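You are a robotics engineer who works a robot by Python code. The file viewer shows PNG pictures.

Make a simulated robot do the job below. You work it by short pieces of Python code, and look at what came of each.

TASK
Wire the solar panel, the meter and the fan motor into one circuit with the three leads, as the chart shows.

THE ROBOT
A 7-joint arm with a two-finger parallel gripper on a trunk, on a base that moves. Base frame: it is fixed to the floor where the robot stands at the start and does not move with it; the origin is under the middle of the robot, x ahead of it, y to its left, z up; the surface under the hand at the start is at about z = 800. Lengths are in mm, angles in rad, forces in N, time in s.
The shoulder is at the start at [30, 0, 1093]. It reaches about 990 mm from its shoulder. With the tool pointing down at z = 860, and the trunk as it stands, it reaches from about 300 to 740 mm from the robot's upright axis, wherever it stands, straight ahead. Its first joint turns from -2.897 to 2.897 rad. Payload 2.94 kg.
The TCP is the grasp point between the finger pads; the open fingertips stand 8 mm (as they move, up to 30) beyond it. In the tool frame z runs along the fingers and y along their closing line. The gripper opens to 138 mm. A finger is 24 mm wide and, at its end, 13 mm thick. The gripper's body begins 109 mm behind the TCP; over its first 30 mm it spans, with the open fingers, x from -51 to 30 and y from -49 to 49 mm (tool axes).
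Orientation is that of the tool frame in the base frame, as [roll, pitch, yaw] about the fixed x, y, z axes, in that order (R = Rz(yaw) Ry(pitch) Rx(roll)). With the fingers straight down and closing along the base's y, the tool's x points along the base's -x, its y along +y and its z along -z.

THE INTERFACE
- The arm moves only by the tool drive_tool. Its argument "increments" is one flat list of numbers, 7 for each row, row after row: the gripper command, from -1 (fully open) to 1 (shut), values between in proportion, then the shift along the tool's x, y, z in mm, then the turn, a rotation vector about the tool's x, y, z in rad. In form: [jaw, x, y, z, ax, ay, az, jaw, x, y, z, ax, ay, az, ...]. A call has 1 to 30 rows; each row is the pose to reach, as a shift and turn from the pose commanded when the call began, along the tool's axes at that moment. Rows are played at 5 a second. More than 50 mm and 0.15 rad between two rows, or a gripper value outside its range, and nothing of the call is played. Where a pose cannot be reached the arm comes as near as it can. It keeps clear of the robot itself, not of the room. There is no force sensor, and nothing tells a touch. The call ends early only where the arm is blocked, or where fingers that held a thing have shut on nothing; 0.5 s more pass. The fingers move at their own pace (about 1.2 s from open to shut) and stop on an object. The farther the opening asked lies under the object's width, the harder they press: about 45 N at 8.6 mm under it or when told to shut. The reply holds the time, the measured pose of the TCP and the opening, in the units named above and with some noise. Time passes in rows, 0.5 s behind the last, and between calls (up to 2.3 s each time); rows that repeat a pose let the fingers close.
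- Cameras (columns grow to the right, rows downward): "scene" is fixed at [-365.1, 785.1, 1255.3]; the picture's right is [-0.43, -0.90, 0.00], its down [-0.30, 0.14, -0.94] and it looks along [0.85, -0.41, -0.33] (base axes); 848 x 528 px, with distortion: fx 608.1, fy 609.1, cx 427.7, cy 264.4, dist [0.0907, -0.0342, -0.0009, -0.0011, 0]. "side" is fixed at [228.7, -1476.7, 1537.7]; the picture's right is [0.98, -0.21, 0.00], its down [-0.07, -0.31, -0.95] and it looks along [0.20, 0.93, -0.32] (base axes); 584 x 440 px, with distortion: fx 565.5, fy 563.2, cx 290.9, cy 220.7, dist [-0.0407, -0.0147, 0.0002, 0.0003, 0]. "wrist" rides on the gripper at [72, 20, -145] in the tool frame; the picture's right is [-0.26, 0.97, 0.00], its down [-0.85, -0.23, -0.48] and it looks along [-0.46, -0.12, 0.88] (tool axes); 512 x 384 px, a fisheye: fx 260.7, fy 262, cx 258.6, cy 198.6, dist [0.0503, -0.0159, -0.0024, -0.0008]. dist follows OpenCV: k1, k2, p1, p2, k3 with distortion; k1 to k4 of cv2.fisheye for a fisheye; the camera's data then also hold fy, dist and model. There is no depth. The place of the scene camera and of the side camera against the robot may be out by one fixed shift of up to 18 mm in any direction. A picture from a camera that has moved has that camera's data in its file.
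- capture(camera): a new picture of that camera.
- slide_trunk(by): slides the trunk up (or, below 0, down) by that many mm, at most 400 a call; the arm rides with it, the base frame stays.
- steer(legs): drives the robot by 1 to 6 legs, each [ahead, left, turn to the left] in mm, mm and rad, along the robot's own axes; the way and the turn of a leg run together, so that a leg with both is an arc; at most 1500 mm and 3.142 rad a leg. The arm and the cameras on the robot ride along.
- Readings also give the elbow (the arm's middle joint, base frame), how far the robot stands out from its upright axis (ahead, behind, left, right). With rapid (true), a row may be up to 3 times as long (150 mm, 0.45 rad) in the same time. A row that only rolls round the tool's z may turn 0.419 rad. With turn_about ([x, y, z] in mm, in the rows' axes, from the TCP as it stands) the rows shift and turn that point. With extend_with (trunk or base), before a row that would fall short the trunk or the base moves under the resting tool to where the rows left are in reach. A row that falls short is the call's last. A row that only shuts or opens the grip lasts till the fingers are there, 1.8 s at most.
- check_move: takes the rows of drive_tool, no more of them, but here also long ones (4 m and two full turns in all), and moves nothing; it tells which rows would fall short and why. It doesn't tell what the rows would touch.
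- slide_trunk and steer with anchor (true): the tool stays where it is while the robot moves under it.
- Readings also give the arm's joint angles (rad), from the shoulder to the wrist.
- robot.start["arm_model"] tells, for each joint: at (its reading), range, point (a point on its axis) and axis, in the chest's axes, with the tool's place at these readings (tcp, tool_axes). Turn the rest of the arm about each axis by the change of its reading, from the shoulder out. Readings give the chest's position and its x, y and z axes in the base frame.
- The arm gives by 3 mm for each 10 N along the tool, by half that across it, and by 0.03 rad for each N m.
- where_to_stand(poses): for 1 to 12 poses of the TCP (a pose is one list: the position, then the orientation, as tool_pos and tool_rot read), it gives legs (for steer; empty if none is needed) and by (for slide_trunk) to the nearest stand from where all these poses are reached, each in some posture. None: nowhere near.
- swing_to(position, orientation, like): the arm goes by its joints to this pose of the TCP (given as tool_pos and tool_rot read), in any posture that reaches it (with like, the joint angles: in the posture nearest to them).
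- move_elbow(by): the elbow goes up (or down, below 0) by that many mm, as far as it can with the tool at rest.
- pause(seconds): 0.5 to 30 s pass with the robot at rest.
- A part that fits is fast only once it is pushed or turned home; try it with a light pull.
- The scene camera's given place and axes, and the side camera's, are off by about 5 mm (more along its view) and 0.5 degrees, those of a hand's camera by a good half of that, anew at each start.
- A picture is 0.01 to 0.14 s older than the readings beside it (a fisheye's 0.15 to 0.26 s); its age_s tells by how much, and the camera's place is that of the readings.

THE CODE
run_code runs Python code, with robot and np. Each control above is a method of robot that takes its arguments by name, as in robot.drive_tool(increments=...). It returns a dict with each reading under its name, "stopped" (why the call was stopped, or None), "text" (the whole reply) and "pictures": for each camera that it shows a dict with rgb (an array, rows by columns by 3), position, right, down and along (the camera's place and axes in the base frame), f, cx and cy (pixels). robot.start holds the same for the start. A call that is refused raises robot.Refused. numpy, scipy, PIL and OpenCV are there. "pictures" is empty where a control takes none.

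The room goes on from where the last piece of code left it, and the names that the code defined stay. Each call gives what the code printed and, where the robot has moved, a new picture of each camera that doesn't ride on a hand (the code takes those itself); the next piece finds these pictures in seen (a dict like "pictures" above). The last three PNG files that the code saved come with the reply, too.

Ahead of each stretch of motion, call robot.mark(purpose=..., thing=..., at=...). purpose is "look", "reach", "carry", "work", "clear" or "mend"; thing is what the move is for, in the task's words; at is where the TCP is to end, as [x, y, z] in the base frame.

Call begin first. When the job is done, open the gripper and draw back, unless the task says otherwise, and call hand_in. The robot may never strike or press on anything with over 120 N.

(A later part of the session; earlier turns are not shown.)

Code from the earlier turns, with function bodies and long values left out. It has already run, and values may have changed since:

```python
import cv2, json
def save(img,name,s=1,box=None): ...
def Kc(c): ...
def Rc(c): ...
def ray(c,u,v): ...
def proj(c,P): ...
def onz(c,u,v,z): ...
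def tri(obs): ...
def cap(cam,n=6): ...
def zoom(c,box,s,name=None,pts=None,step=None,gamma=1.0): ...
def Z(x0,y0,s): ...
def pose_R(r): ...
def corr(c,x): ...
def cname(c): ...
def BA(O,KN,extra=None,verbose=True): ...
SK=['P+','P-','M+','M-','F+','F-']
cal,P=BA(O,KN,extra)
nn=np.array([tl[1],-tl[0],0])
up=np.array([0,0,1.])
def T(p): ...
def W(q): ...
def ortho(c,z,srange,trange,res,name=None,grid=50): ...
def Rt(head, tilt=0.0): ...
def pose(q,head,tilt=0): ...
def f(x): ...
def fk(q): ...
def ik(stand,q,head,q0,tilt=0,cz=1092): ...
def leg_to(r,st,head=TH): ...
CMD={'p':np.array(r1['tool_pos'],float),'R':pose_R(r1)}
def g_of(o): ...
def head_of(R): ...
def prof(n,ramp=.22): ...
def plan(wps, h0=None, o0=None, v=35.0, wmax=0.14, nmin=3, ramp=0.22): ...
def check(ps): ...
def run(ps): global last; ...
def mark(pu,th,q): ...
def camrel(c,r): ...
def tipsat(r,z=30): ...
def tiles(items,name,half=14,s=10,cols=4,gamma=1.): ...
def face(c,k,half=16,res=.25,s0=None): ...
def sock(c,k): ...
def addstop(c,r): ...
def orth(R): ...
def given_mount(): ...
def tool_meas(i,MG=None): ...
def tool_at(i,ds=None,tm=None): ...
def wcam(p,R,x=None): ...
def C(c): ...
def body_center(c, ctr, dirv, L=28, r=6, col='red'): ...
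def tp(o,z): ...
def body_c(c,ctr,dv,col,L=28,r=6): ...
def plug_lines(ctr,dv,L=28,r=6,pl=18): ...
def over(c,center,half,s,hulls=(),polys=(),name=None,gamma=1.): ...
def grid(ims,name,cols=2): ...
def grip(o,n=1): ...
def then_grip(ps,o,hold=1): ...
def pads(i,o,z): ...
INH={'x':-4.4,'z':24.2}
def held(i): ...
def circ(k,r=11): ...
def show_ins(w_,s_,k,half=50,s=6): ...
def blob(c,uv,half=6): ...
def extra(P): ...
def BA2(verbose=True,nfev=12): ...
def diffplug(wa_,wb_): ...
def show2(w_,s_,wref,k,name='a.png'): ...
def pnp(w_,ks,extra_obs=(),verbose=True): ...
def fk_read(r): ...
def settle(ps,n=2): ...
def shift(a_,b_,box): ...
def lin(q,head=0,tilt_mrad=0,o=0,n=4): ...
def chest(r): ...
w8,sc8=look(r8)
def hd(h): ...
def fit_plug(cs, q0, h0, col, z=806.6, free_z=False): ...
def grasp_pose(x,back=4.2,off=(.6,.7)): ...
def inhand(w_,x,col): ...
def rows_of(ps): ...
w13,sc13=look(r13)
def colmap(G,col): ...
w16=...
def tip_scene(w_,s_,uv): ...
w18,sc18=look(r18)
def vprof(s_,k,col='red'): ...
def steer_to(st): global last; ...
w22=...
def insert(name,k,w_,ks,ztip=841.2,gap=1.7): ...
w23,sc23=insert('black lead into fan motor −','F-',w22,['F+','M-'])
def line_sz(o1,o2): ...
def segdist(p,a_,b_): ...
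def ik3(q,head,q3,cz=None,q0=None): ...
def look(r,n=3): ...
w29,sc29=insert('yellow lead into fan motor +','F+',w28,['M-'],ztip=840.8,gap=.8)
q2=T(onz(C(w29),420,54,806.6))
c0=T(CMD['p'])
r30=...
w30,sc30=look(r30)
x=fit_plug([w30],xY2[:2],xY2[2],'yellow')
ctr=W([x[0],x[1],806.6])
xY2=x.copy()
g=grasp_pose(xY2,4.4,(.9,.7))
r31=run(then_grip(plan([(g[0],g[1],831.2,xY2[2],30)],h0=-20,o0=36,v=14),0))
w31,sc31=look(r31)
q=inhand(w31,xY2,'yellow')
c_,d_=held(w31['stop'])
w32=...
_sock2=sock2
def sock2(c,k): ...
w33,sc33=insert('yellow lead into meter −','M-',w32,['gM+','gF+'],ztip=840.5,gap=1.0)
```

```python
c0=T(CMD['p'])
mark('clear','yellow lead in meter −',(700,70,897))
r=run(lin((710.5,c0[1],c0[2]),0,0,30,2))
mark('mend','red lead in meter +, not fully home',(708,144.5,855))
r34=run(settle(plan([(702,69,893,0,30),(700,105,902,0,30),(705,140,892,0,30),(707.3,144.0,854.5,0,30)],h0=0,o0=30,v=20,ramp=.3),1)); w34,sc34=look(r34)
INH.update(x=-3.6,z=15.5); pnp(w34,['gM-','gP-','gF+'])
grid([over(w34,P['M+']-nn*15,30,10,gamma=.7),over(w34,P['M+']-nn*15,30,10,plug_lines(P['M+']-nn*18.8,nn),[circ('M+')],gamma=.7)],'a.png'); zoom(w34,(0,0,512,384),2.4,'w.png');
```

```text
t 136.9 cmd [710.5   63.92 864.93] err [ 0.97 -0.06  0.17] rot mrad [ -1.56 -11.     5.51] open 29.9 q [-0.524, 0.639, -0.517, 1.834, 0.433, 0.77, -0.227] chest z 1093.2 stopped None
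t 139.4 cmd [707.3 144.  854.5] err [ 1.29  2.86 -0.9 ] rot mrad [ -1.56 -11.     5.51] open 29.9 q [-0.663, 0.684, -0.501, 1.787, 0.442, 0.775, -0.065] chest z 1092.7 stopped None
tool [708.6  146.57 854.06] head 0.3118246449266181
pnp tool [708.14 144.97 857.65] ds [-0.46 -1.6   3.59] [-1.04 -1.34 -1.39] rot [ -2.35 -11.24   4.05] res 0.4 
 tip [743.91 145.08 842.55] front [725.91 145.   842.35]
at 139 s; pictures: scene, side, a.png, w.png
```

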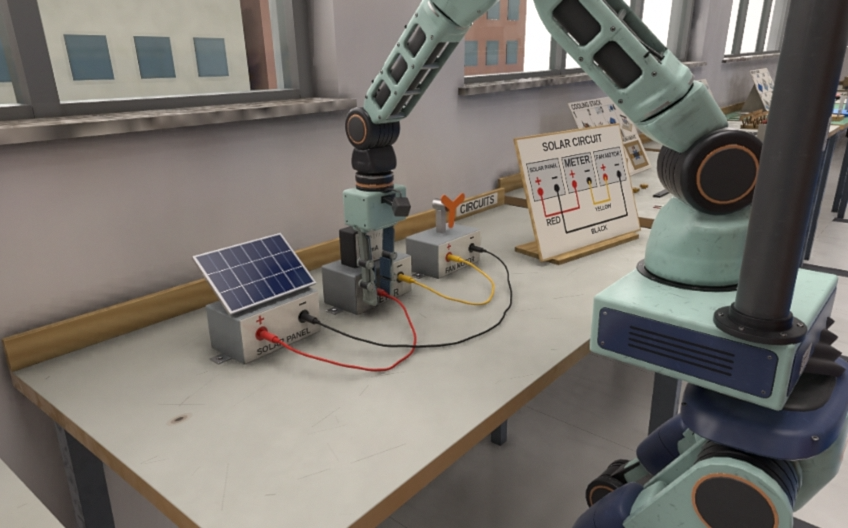

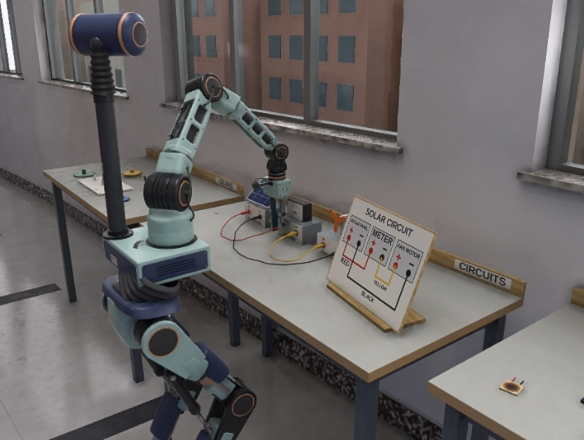

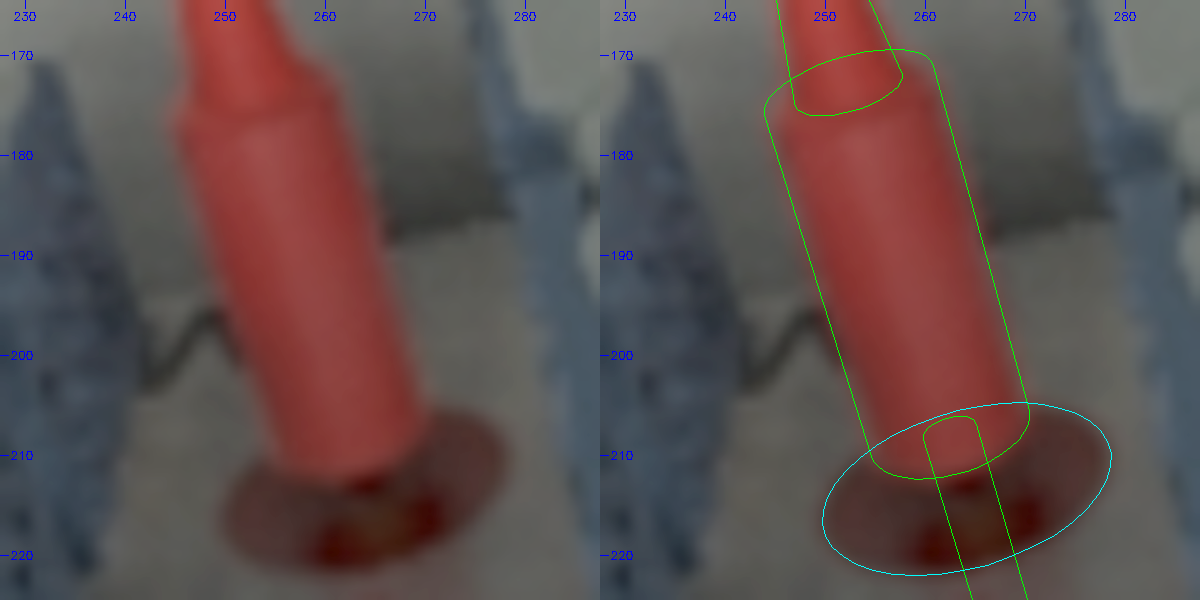

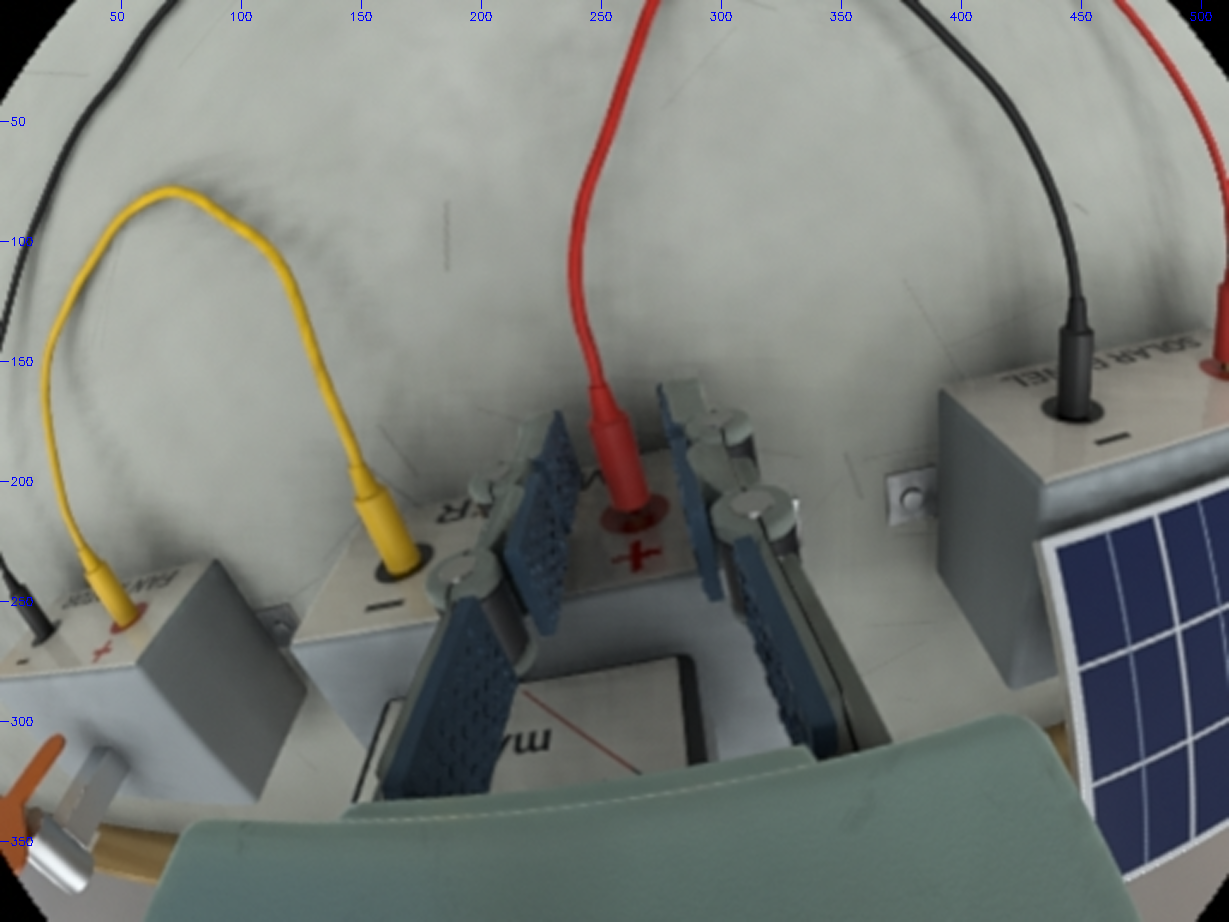

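```python
r35=run(then_grip(lin((707.3,143.4,854.5),0,0,30,1),0,0)); chest(r35); w35,sc35=look(r35); pnp(w35,['gM-','gP-','gF+'])
r36=run(settle(lin((718.0,143.4,854.4),0,8,0,4))); chest(r36); w36,sc36=look(r36); pnp(w36,['gM-','gP-','gF+'])
show2(w36,sc36,w35,'M+'); zoom(w36,(0,0,512,384),2.4,'w.png');
```

```text
t 140.7 cmd [707.3 143.4 854.5] err [ 1.34  3.1  -0.8 ] rot mrad [ -2.58 -10.     3.51] open 11.4 q [-0.663, 0.682, -0.501, 1.787, 0.442, 0.775, -0.065] chest z 1092.7 stopped None
chest [ 198.99    5.23 1092.7 ] [   0.05   -0.13 1000.  ]
tool [708.62 146.17 854.16] head 0.20300310588915607
pnp tool [708.39 144.51 855.56] ds [-0.23 -1.66  1.39] [-0.48 -0.53 -1.66] rot [ -2.32 -10.13   1.87] res 0.4 
 tip [744.15 144.54 840.42] front [726.15 144.51 840.24]
t 142.0 cmd [718.  143.4 854.4] err [-4.44  0.4   0.4 ] rot mrad [-3.6  5.   2.5] open 11.4 q [-0.653, 0.7, -0.497, 1.756, 0.44, 0.798, -0.061] chest z 1091.4 stopped None
chest [ 198.16    5.83 1091.4 ] [  -1.38   -0.36 1000.  ]
tool [713.55 144.47 854.84] head 0.11257841567469248
pnp tool [713.39 144.53 855.73] ds [-0.15  0.06  0.89] [-0.37 -0.27 -1.09] rot [-3.47 -3.08  0.87] res 0.4 
 tip [749.04 144.51 840.34] front [731.04 144.49 840.29]
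tip [749.04 144.51 840.34] socket [730.97 144.47 839.4 ]
at 142 s; pictures: scene, side, a.png, w.png
```

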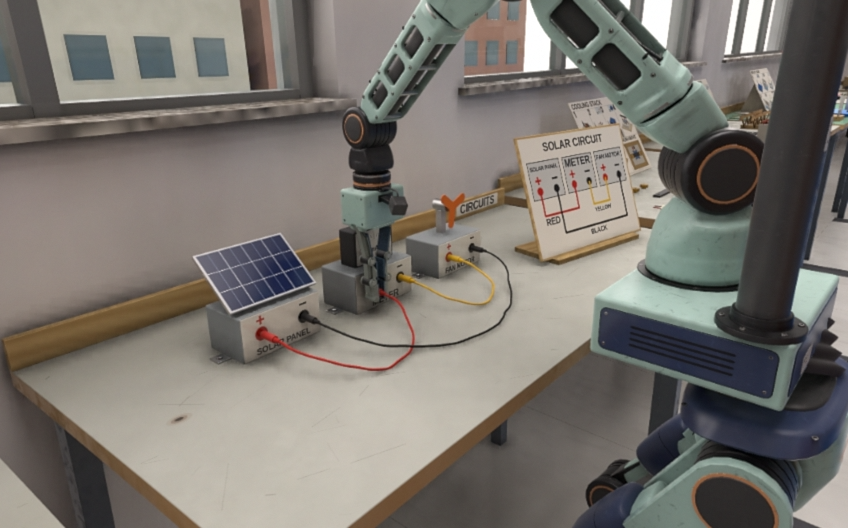

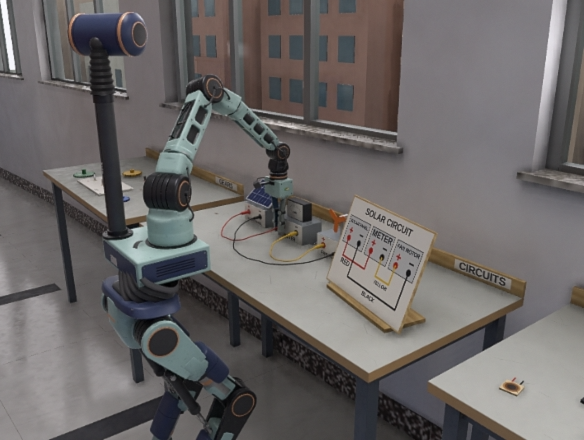

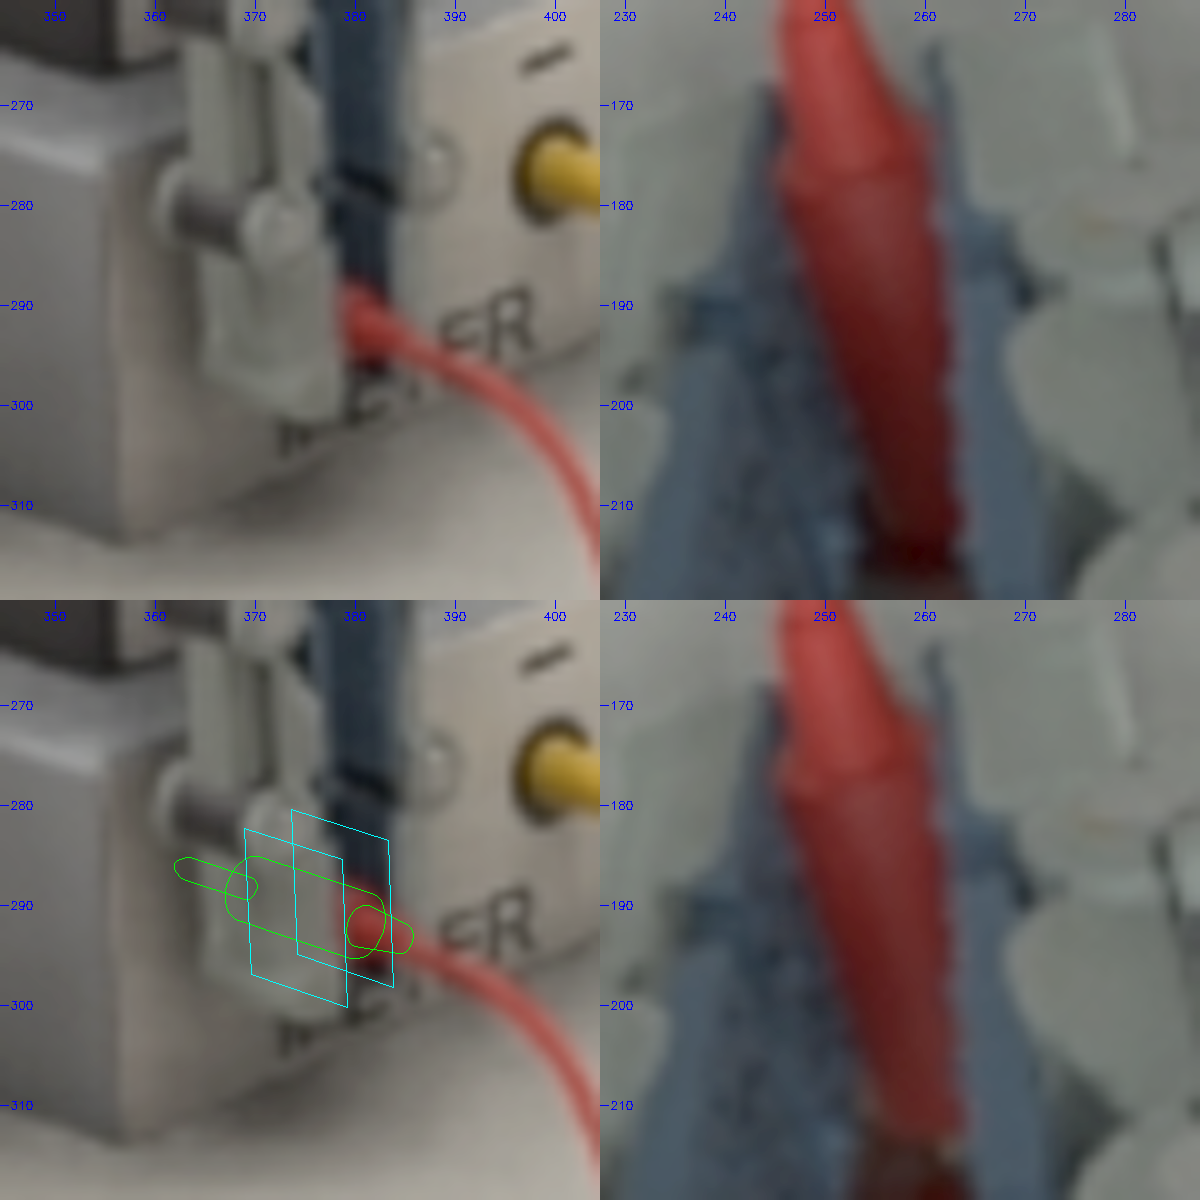

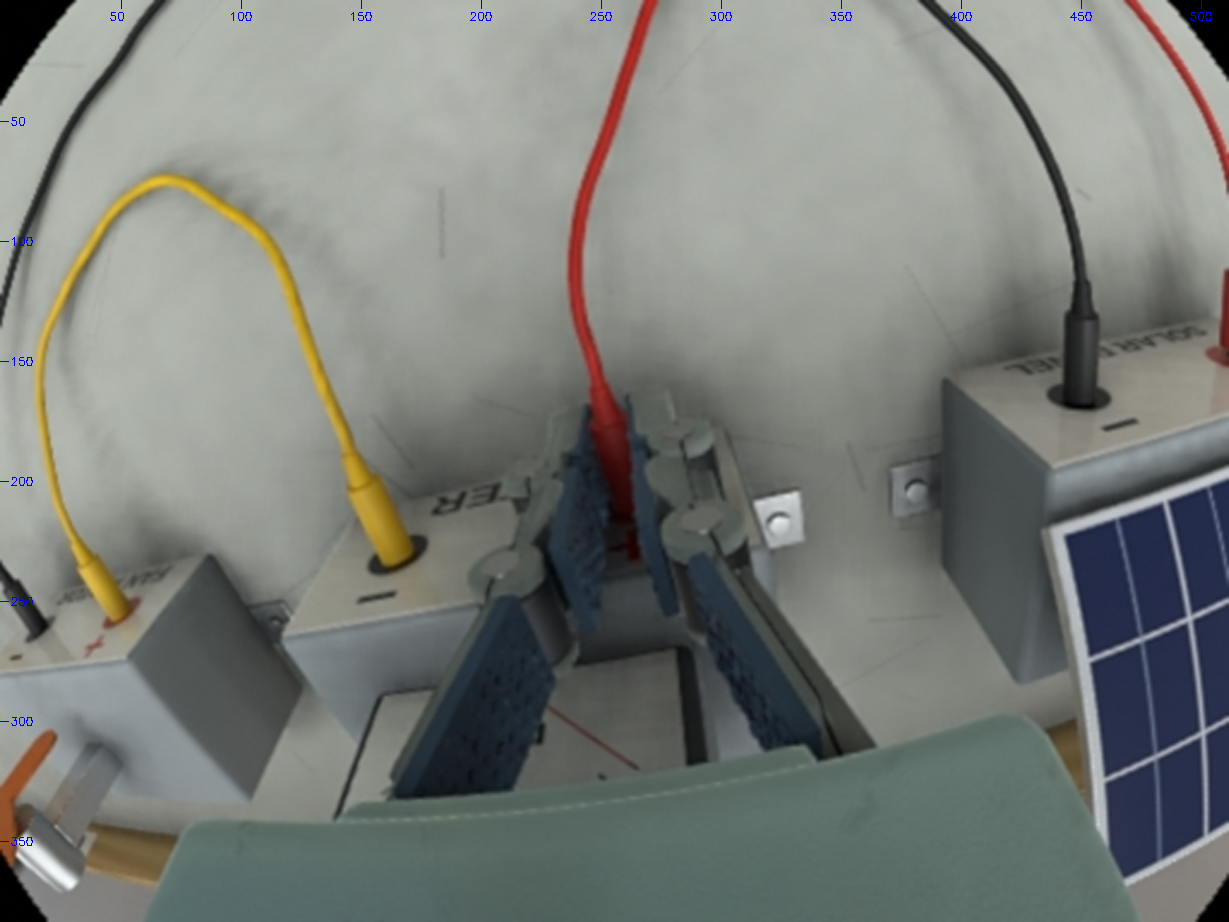

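```python
r37=run(settle(lin((710.2,143.4,854.5),0,0,0,3))); chest(r37); w37,sc37=look(r37); tip=pnp(w37,['gM-','gP-','gF+'])
if tip[0]>748.4:
    mark('clear','red lead in meter +',(700,150,895))
    r=run(lin((711.5,143.4,854.5),0,0,30,2))
    mark('mend','red lead in solar panel +, not fully home',(708,374,855))
    r38=run(settle(plan([(702,149,896,0,30),(692,260,912,0,30),(704,368,897,0,30),(707.2,373.0,854.5,0,30)],h0=0,o0=30,v=28,ramp=.3),2)); w38,sc38=look(r38); chest(r38)
    pnp(w38,['gM+','gP-','stain'])
    grid([over(w38,P['P+']-nn*15,30,10,gamma=.7),over(w38,P['P+']-nn*15,30,10,plug_lines(P['P+']-nn*18.8,nn),[circ('P+')],gamma=.7)],'a.png'); zoom(w38,(0,0,512,384),2.4,'w.png')
```

```text
t 143.1 cmd [710.2 143.4 854.5] err [3.27 0.44 0.2 ] rot mrad [-3.59 -9.   -0.49] open 11.4 q [-0.658, 0.693, -0.499, 1.768, 0.438, 0.785, -0.058] chest z 1091.5 stopped None
chest [ 197.31    5.89 1091.5 ] [   0.36   -0.17 1000.  ]
tool [713.42 144.45 854.55] head 0.00170738221332936
pnp tool [713.3  144.58 855.57] ds [-0.13  0.13  1.02] [-0.56 -0.3  -0.96] rot [-3.99 -8.91 -0.94] res 0.4 
 tip [749.04 144.48 840.39] front [731.04 144.5  840.23]
t 144.2 cmd [711.5 143.4 854.5] err [2.01 1.96 0.2 ] rot mrad [-3.59 -9.   -0.49] open 29.9 q [-0.66, 0.693, -0.499, 1.768, 0.438, 0.785, -0.056] chest z 1091.6 stopped None
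t 147.9 cmd [707.2 373.  854.5] err [1.72 1.22 0.3 ] rot mrad [-3.59 -9.   -0.49] open 29.9 q [-0.927, 0.918, -0.454, 1.309, 0.415, 1.002, 0.407] chest z 1091.9 stopped None
tool [708.7  373.76 854.4 ] head -0.010567562306370714
chest [ 196.91    5.97 1091.9 ] [   0.    0. 1000.]
pnp tool [707.25 374.25 856.69] ds [-1.45  0.49  2.3 ] [1.41 1.14 1.24] rot [-2.82 -7.76  1.03] res 0.4 
 tip [742.96 374.24 841.47] front [724.97 374.22 841.33]
at 148 s; pictures: scene, side, a.png, w.png
```

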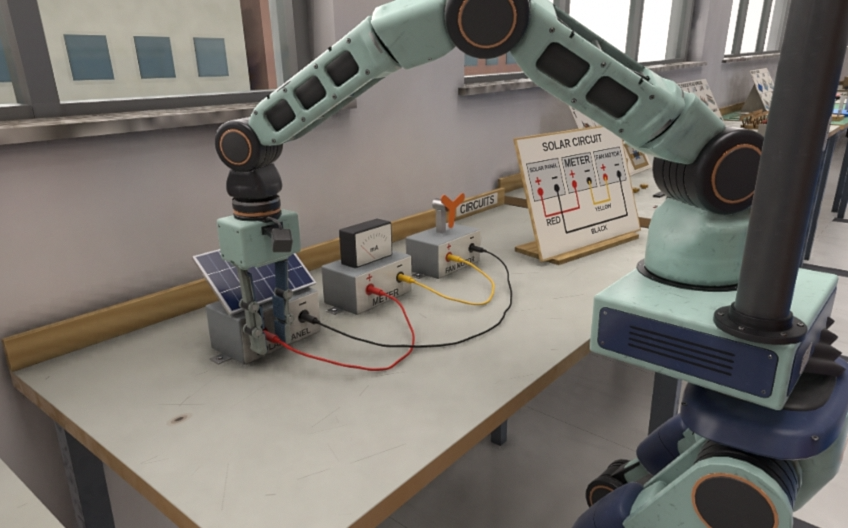

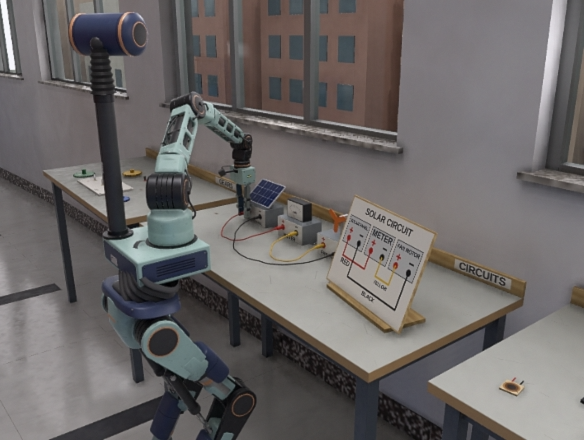

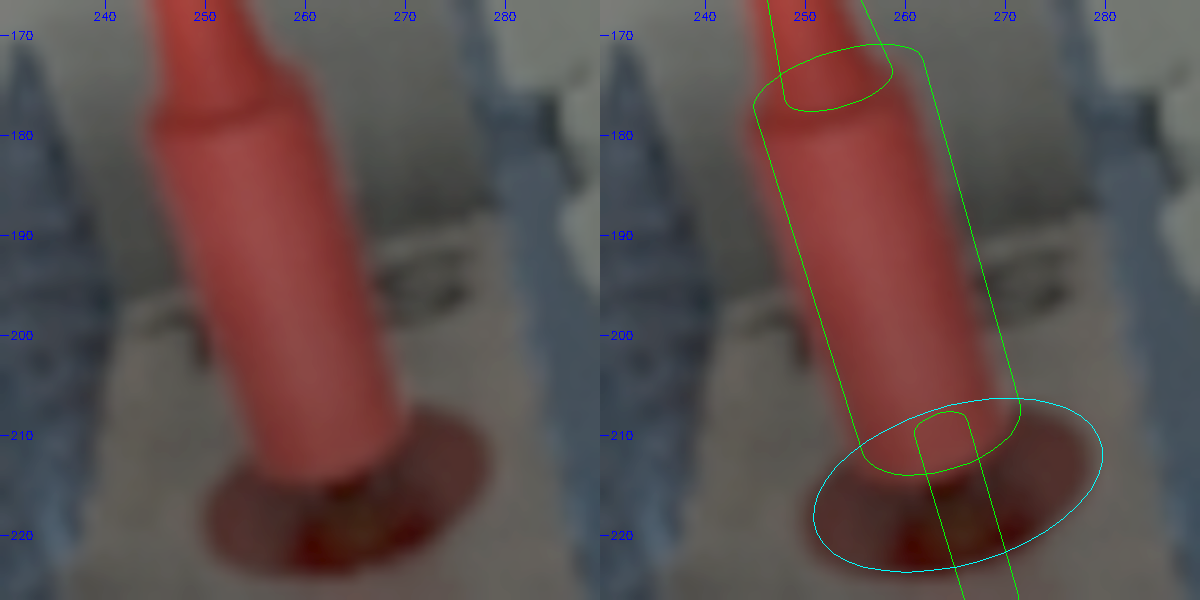

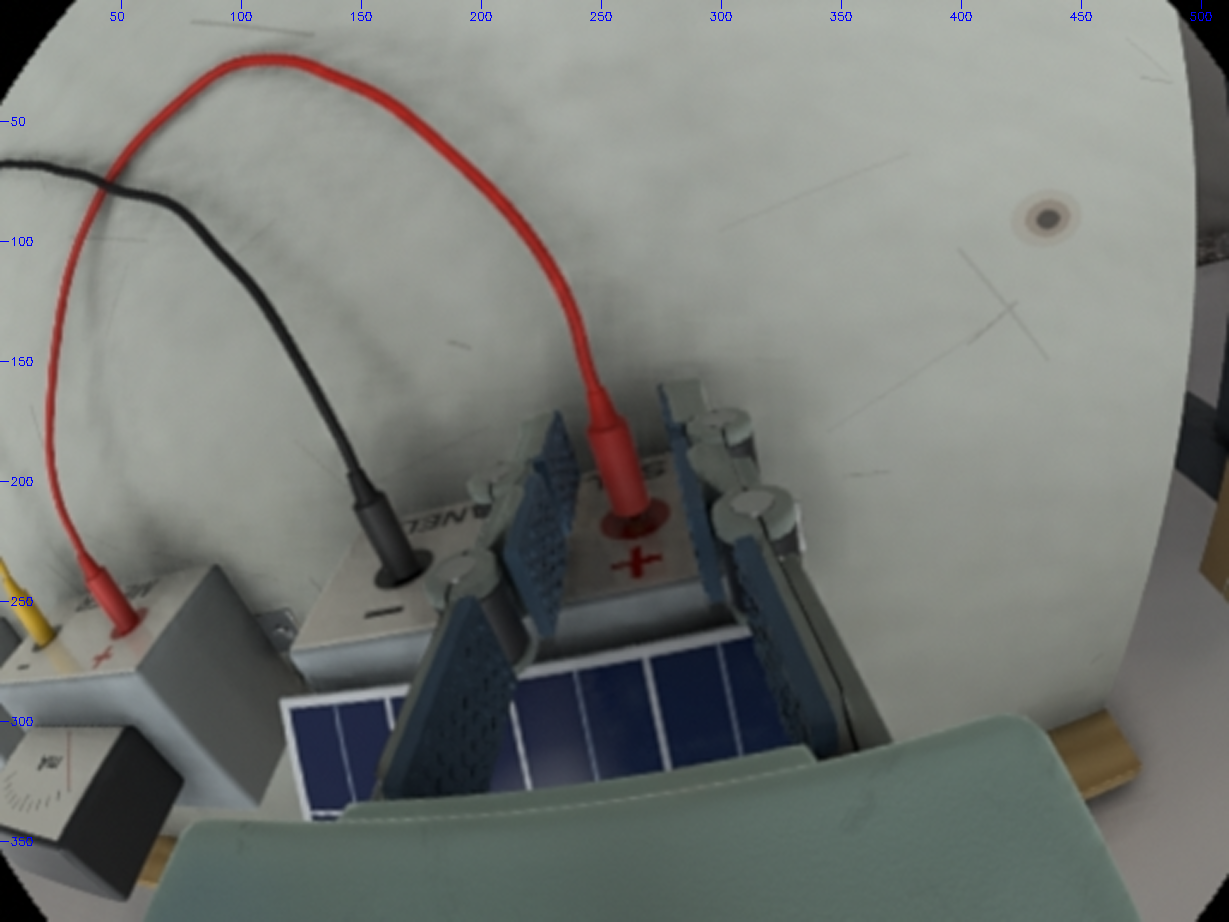

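```python
ks=['gM+','gP-','stain']
r39=run(then_grip(lin((707.2,372.6,854.5),0,0,30,1),0,0)); chest(r39); w39,sc39=look(r39); t0_=pnp(w39,ks)
r40=run(settle(lin((718.5,372.7,854.4),0,8,0,4))); chest(r40); w40,sc40=look(r40,1); t1_=pnp(w40,ks); print('advance',t1_-t0_)
show2(w40,sc40,w39,'P+'); zoom(w40,(0,0,512,384),2.4,'w.png'); zoom(sc40,(320,180,520,320),5,'b.png');
```

```text
t 148.8 cmd [707.2 372.6 854.5] err [1.34 0.8  0.4 ] rot mrad [-3.59 -9.   -0.49] open 11.3 q [-0.927, 0.915, -0.454, 1.316, 0.415, 1.0, 0.405] chest z 1091.9 stopped None
chest [ 196.95    6.06 1091.9 ] [   0.    0. 1000.]
tool [707.93 374.06 855.47] head 0.0106118180697901
pnp tool [706.45 373.97 857.17] ds [-1.48 -0.09  1.7 ] [-5.17 -0.7  -0.3 ] rot [-9.07 -9.49 -0.11] res 0.8 
 tip [742.2  373.83 842.01] front [724.2  373.83 841.84]
t 150.1 cmd [718.5 372.7 854.4] err [-6.19  1.72  1.1 ] rot mrad [-6.59  9.   -1.5 ] open 11.3 q [-0.925, 0.942, -0.475, 1.272, 0.44, 1.033, 0.393] chest z 1093.4 stopped None
chest [ 197.39    4.87 1093.4 ] [  -1.59   -0.59 1000.  ]
tool [712.34 374.91 855.4 ] head -0.03902451069759408
pnp tool [711.47 374.67 856.19] ds [-0.88 -0.24  0.78] [-3.37 -1.14 -0.82] rot [-9.69 -0.26 -1.5 ] res 0.8 
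 tip [747.07 374.47 840.7 ] front [729.07 374.49 840.69]
advance [ 4.87  0.64 -1.32]
tip [747.07 374.47 840.7 ] socket [730.87 374.27 839.44]
at 150 s; pictures: scene, side, a.png, w.png, b.png
```

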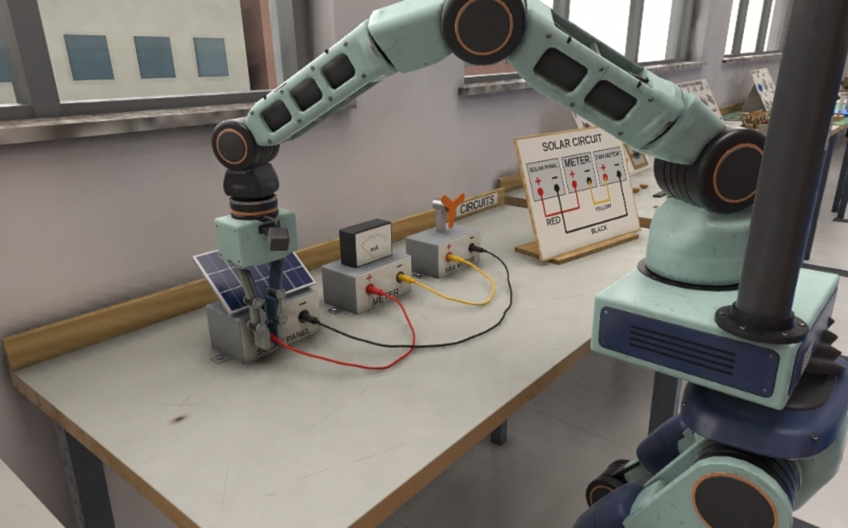

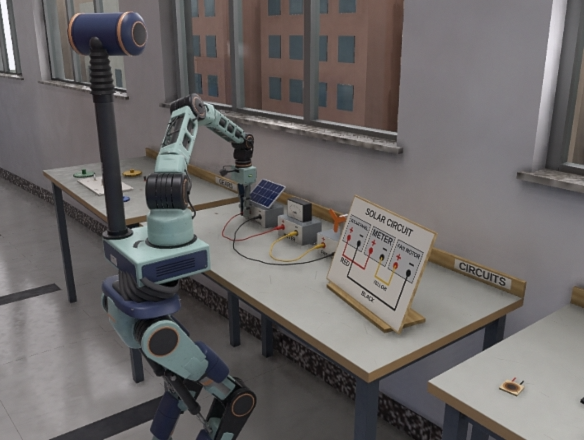

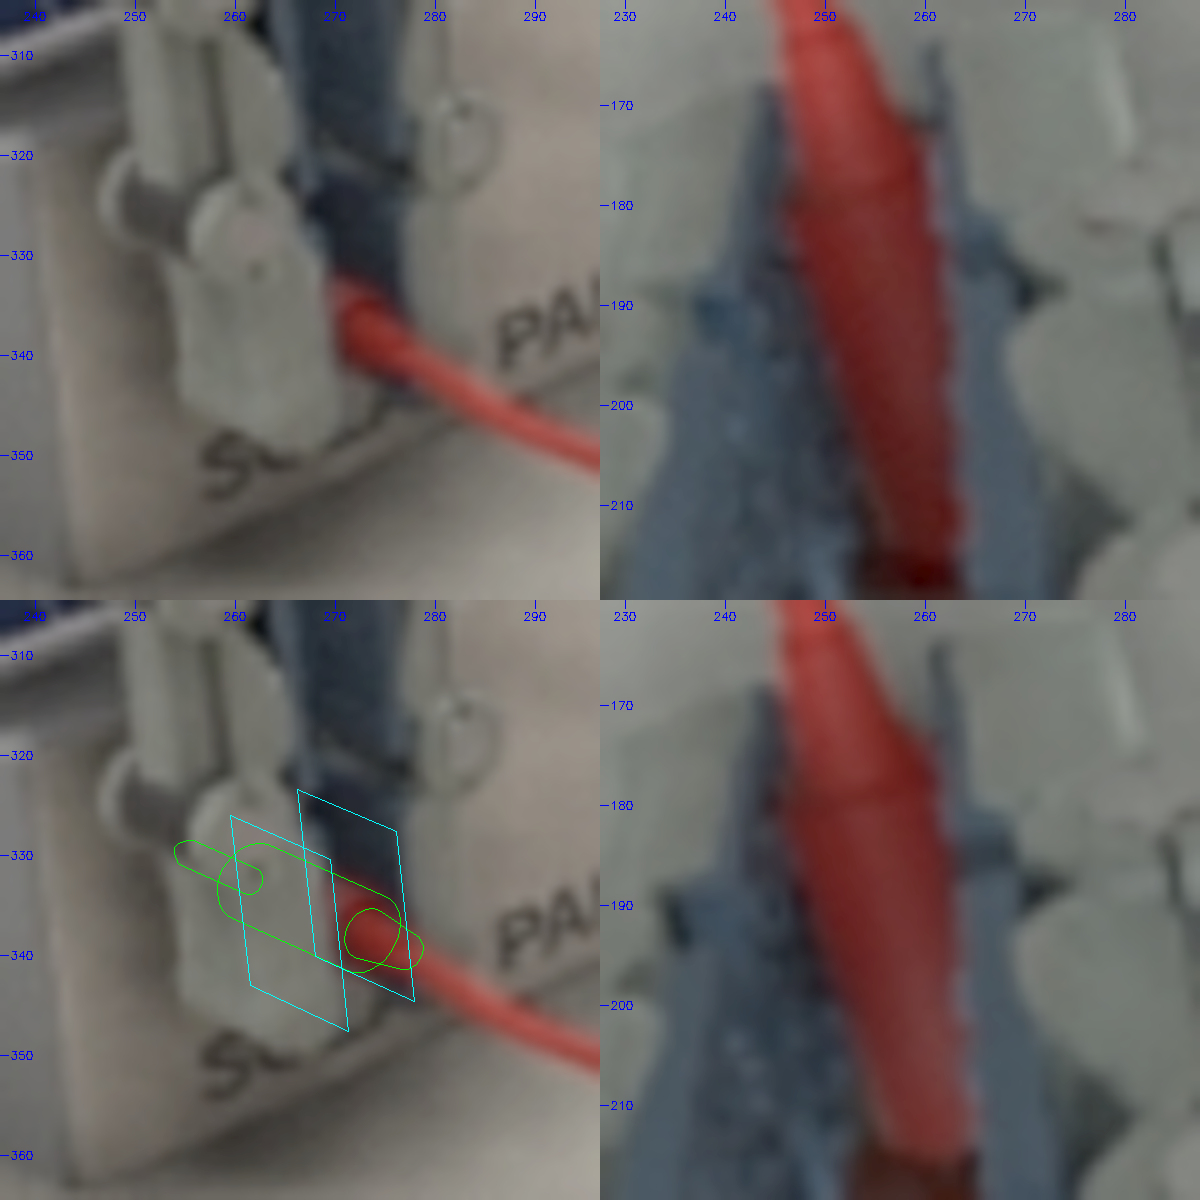

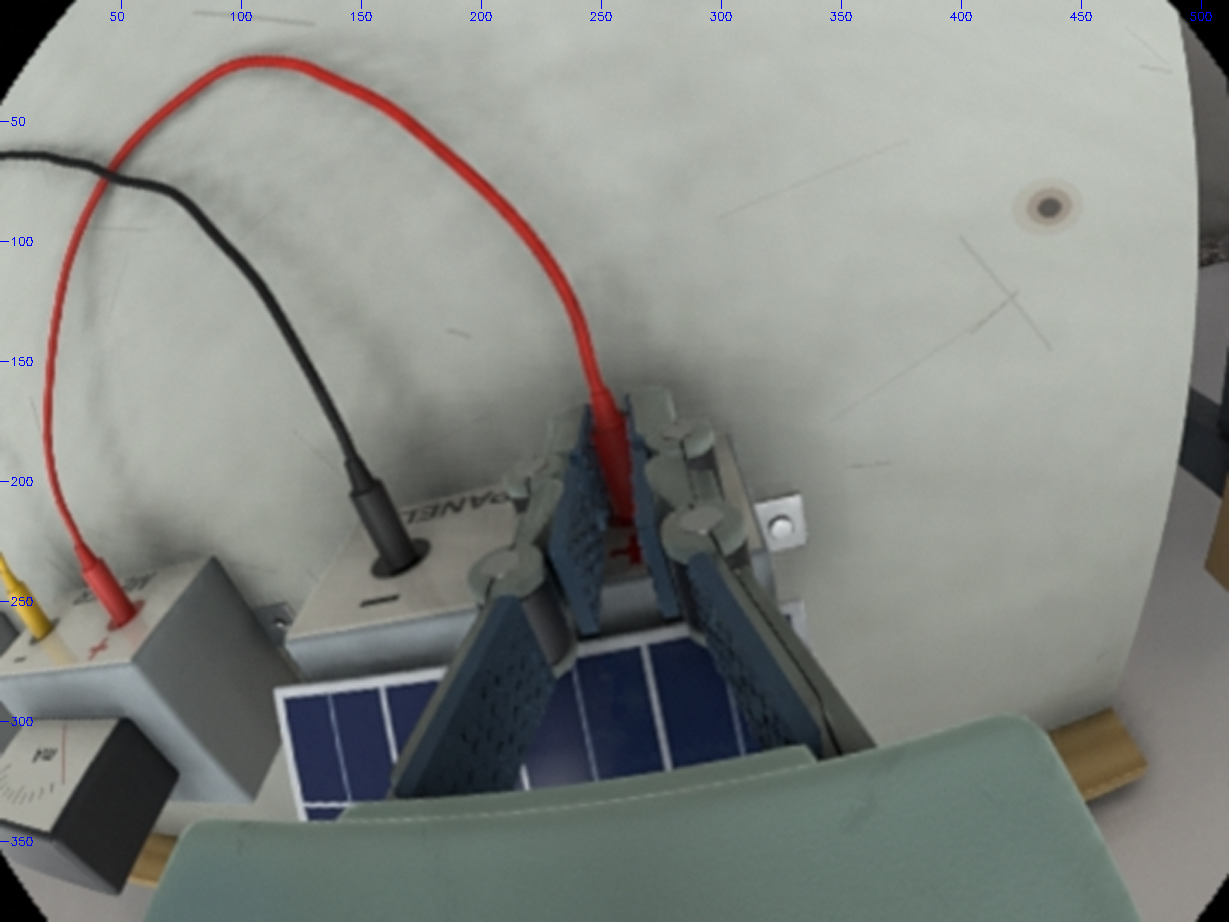

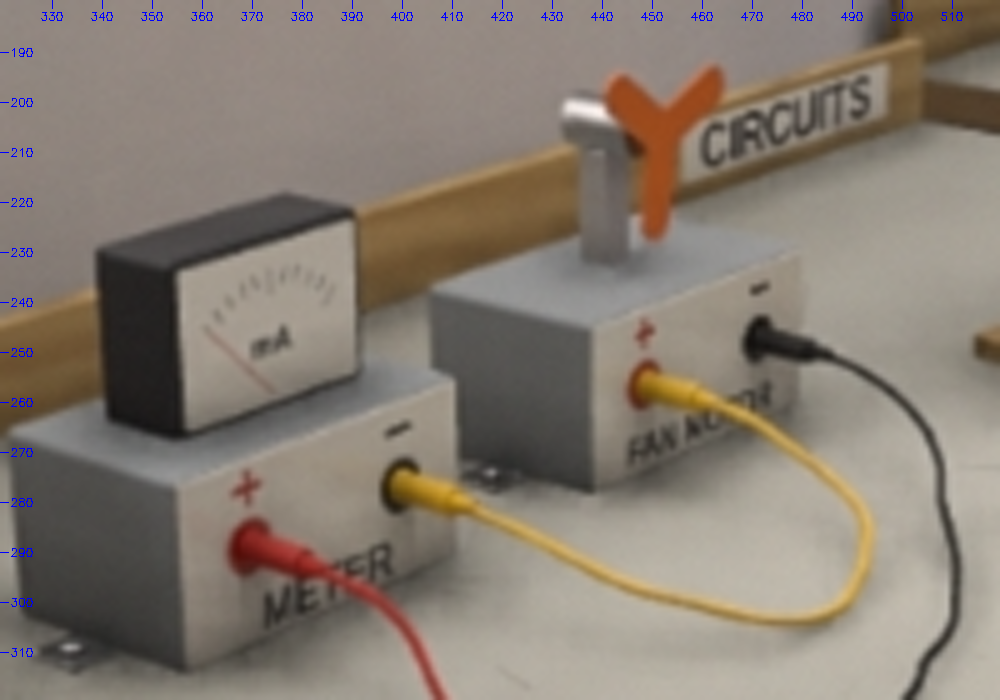

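```python
r41=run(settle(lin((709.2,372.7,854.5),0,0,0,3))); chest(r41); w41,sc41=look(r41,4); t2_=pnp(w41,ks); print(t2_-t1_)
def top(c,k):
    q=T(P[k]); im=ortho(c,q[2],(q[0]-50,q[0]+14),(q[1]-20,q[1]+20),.125,grid=1000)
    for d in (0,28): cv2.line(im,(0,(14+d)*8),(60,(14+d)*8),(0,255,0),1); cv2.line(im,(260,(14+d)*8),(320,(14+d)*8),(0,255,0),1)
    im=(255*(im/255.)**.7).astype(np.uint8); cv2.putText(im,k+' '+str(c.get('stop')),(3,14),0,.5,(0,0,255),1); return im[:512,:320]
grid([top(w41,'P-'),top(w37,'M-'),top(w29,'F-'),top(w33,'F+'),top(w41,'M+'),top(w37,'F+'),top(w37,'P-'),top(w18,'M+')],'a.png',4)
```

```text
t 151.2 cmd [709.2 372.7 854.5] err [2.89 1.71 0.7 ] rot mrad [ -3.6 -10.   -1.5] open 11.3 q [-0.934, 0.93, -0.476, 1.299, 0.438, 1.011, 0.394] chest z 1092.3 stopped None
chest [ 198.68    5.27 1092.3 ] [   0.45    0.01 1000.  ]
tool [711.48 374.5  854.74] head -0.08814405832913733
pnp tool [711.34 374.51 855.77] ds [-0.15  0.    1.03] [-1.67 -0.83 -0.61] rot [ -5.39 -10.26  -2.16] res 0.6 
 tip [747.09 374.35 840.63] front [729.09 374.39 840.45]
[ 0.02 -0.12 -0.06]
at 151 s; pictures: scene, side, a.png
```

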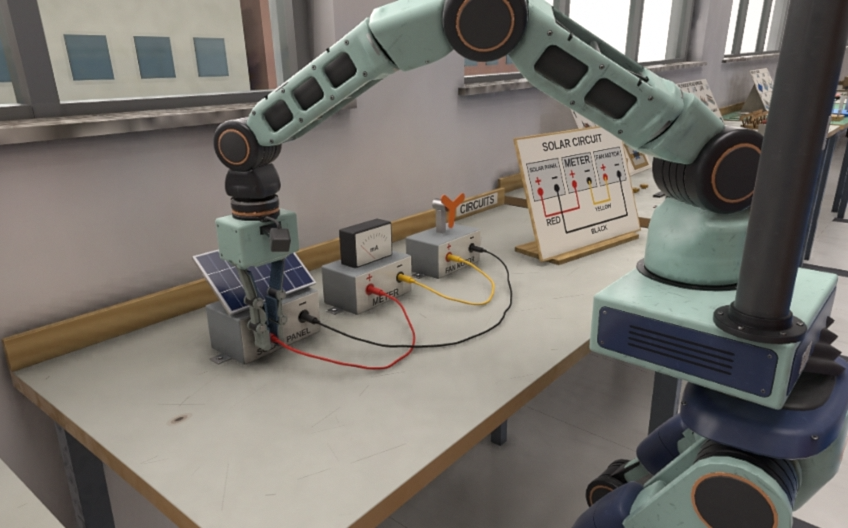

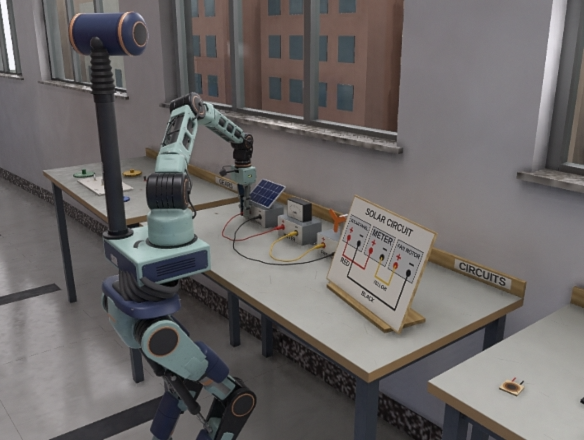

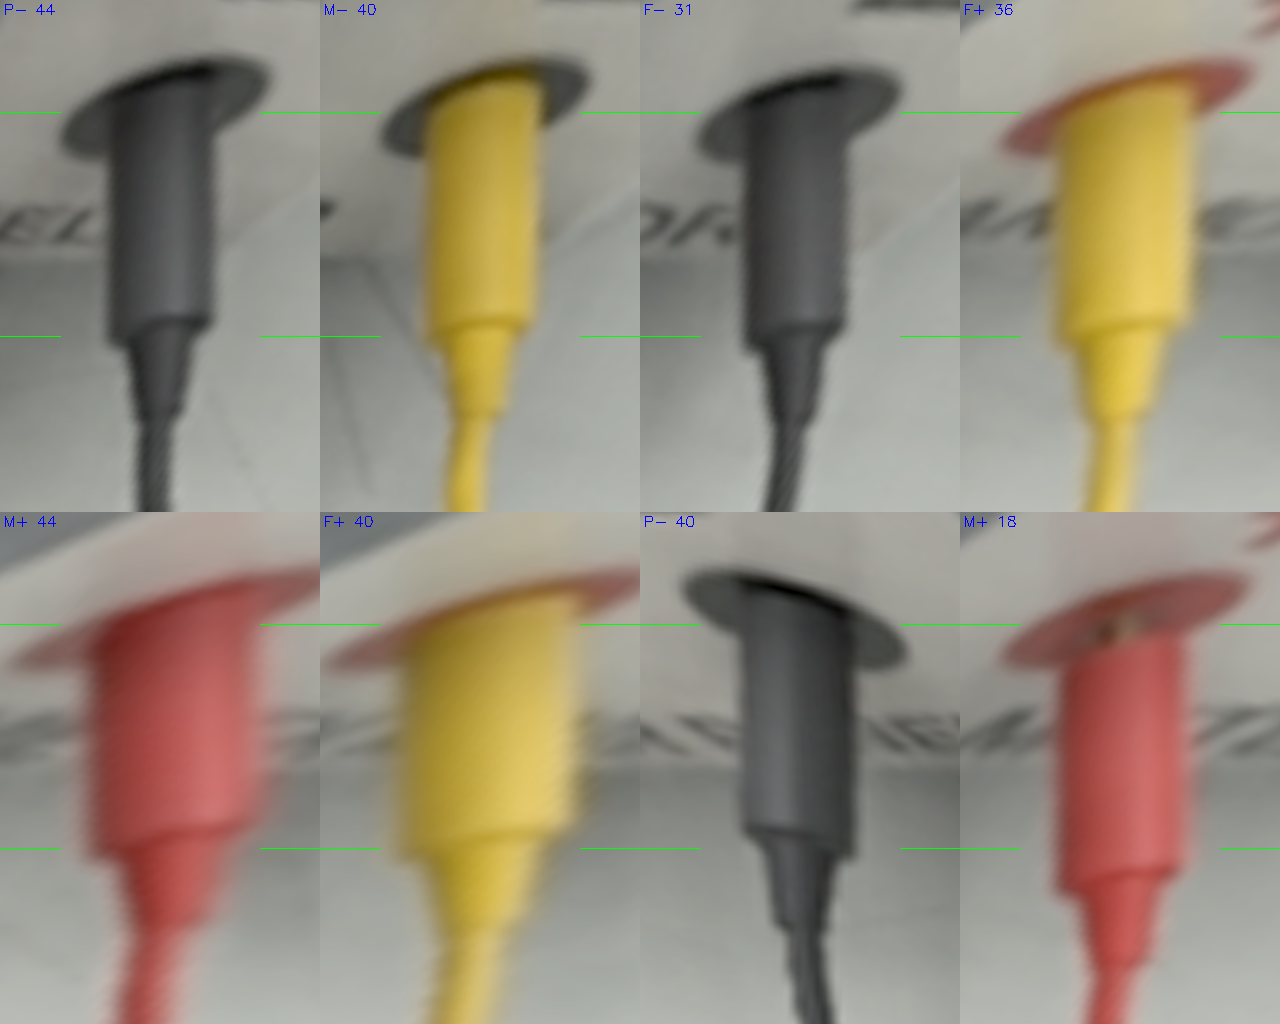

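```python
mark('clear','red lead in solar panel +',(570,200,1030))
r=run(lin((710.5,372.7,854.5),0,0,32,2))
r42=run(settle(plan([(697,371,900,0,38),(630,300,985,0,100),(570,200,1030,0,138)],h0=0,o0=32,v=32,ramp=.3),1)); w42,sc42=look(r42,4)
pnp(w42,['stain'])
zoom(w42,(0,0,512,384),2.4,'w.png'); zoom(sc42,(180,120,660,400),2.7,'b.png')
grid([over(c,P[k]-nn*14,16,12,plug_lines(P[k]-nn*14,nn),gamma=.7) for c,k in [(sc42,k) for k in SK]],'a.png',3)
```

```text
t 152.3 cmd [710.5 372.7 854.5] err [ 0.15  1.93 -0.3 ] rot mrad [ 3.59 -4.   -1.47] open 31.8 q [-0.93, 0.927, -0.471, 1.302, 0.443, 1.011, 0.389] chest z 1092.4 stopped None
t 155.4 cmd [ 570.  200. 1030.] err [0.88 1.16 0.6 ] rot mrad [ 0.59 -5.    0.52] open 137.9 q [-1.14, 0.134, -0.667, 1.986, 0.094, 1.045, 0.429] chest z 1092.1 stopped None
tool [ 570.45  201.24 1030.14] head 0.009725436266234375
pnp tool [ 570.48  201.59 1030.45] ds [0.03 0.34 0.31] [ 2.93 -0.64  1.57] rot [ 3.57 -6.04  1.74] res 0.2 
 tip [ 606.18  201.7  1015.16] front [ 588.18  201.67 1015.06]
at 155 s; pictures: scene, side, w.png, b.png, a.png
```

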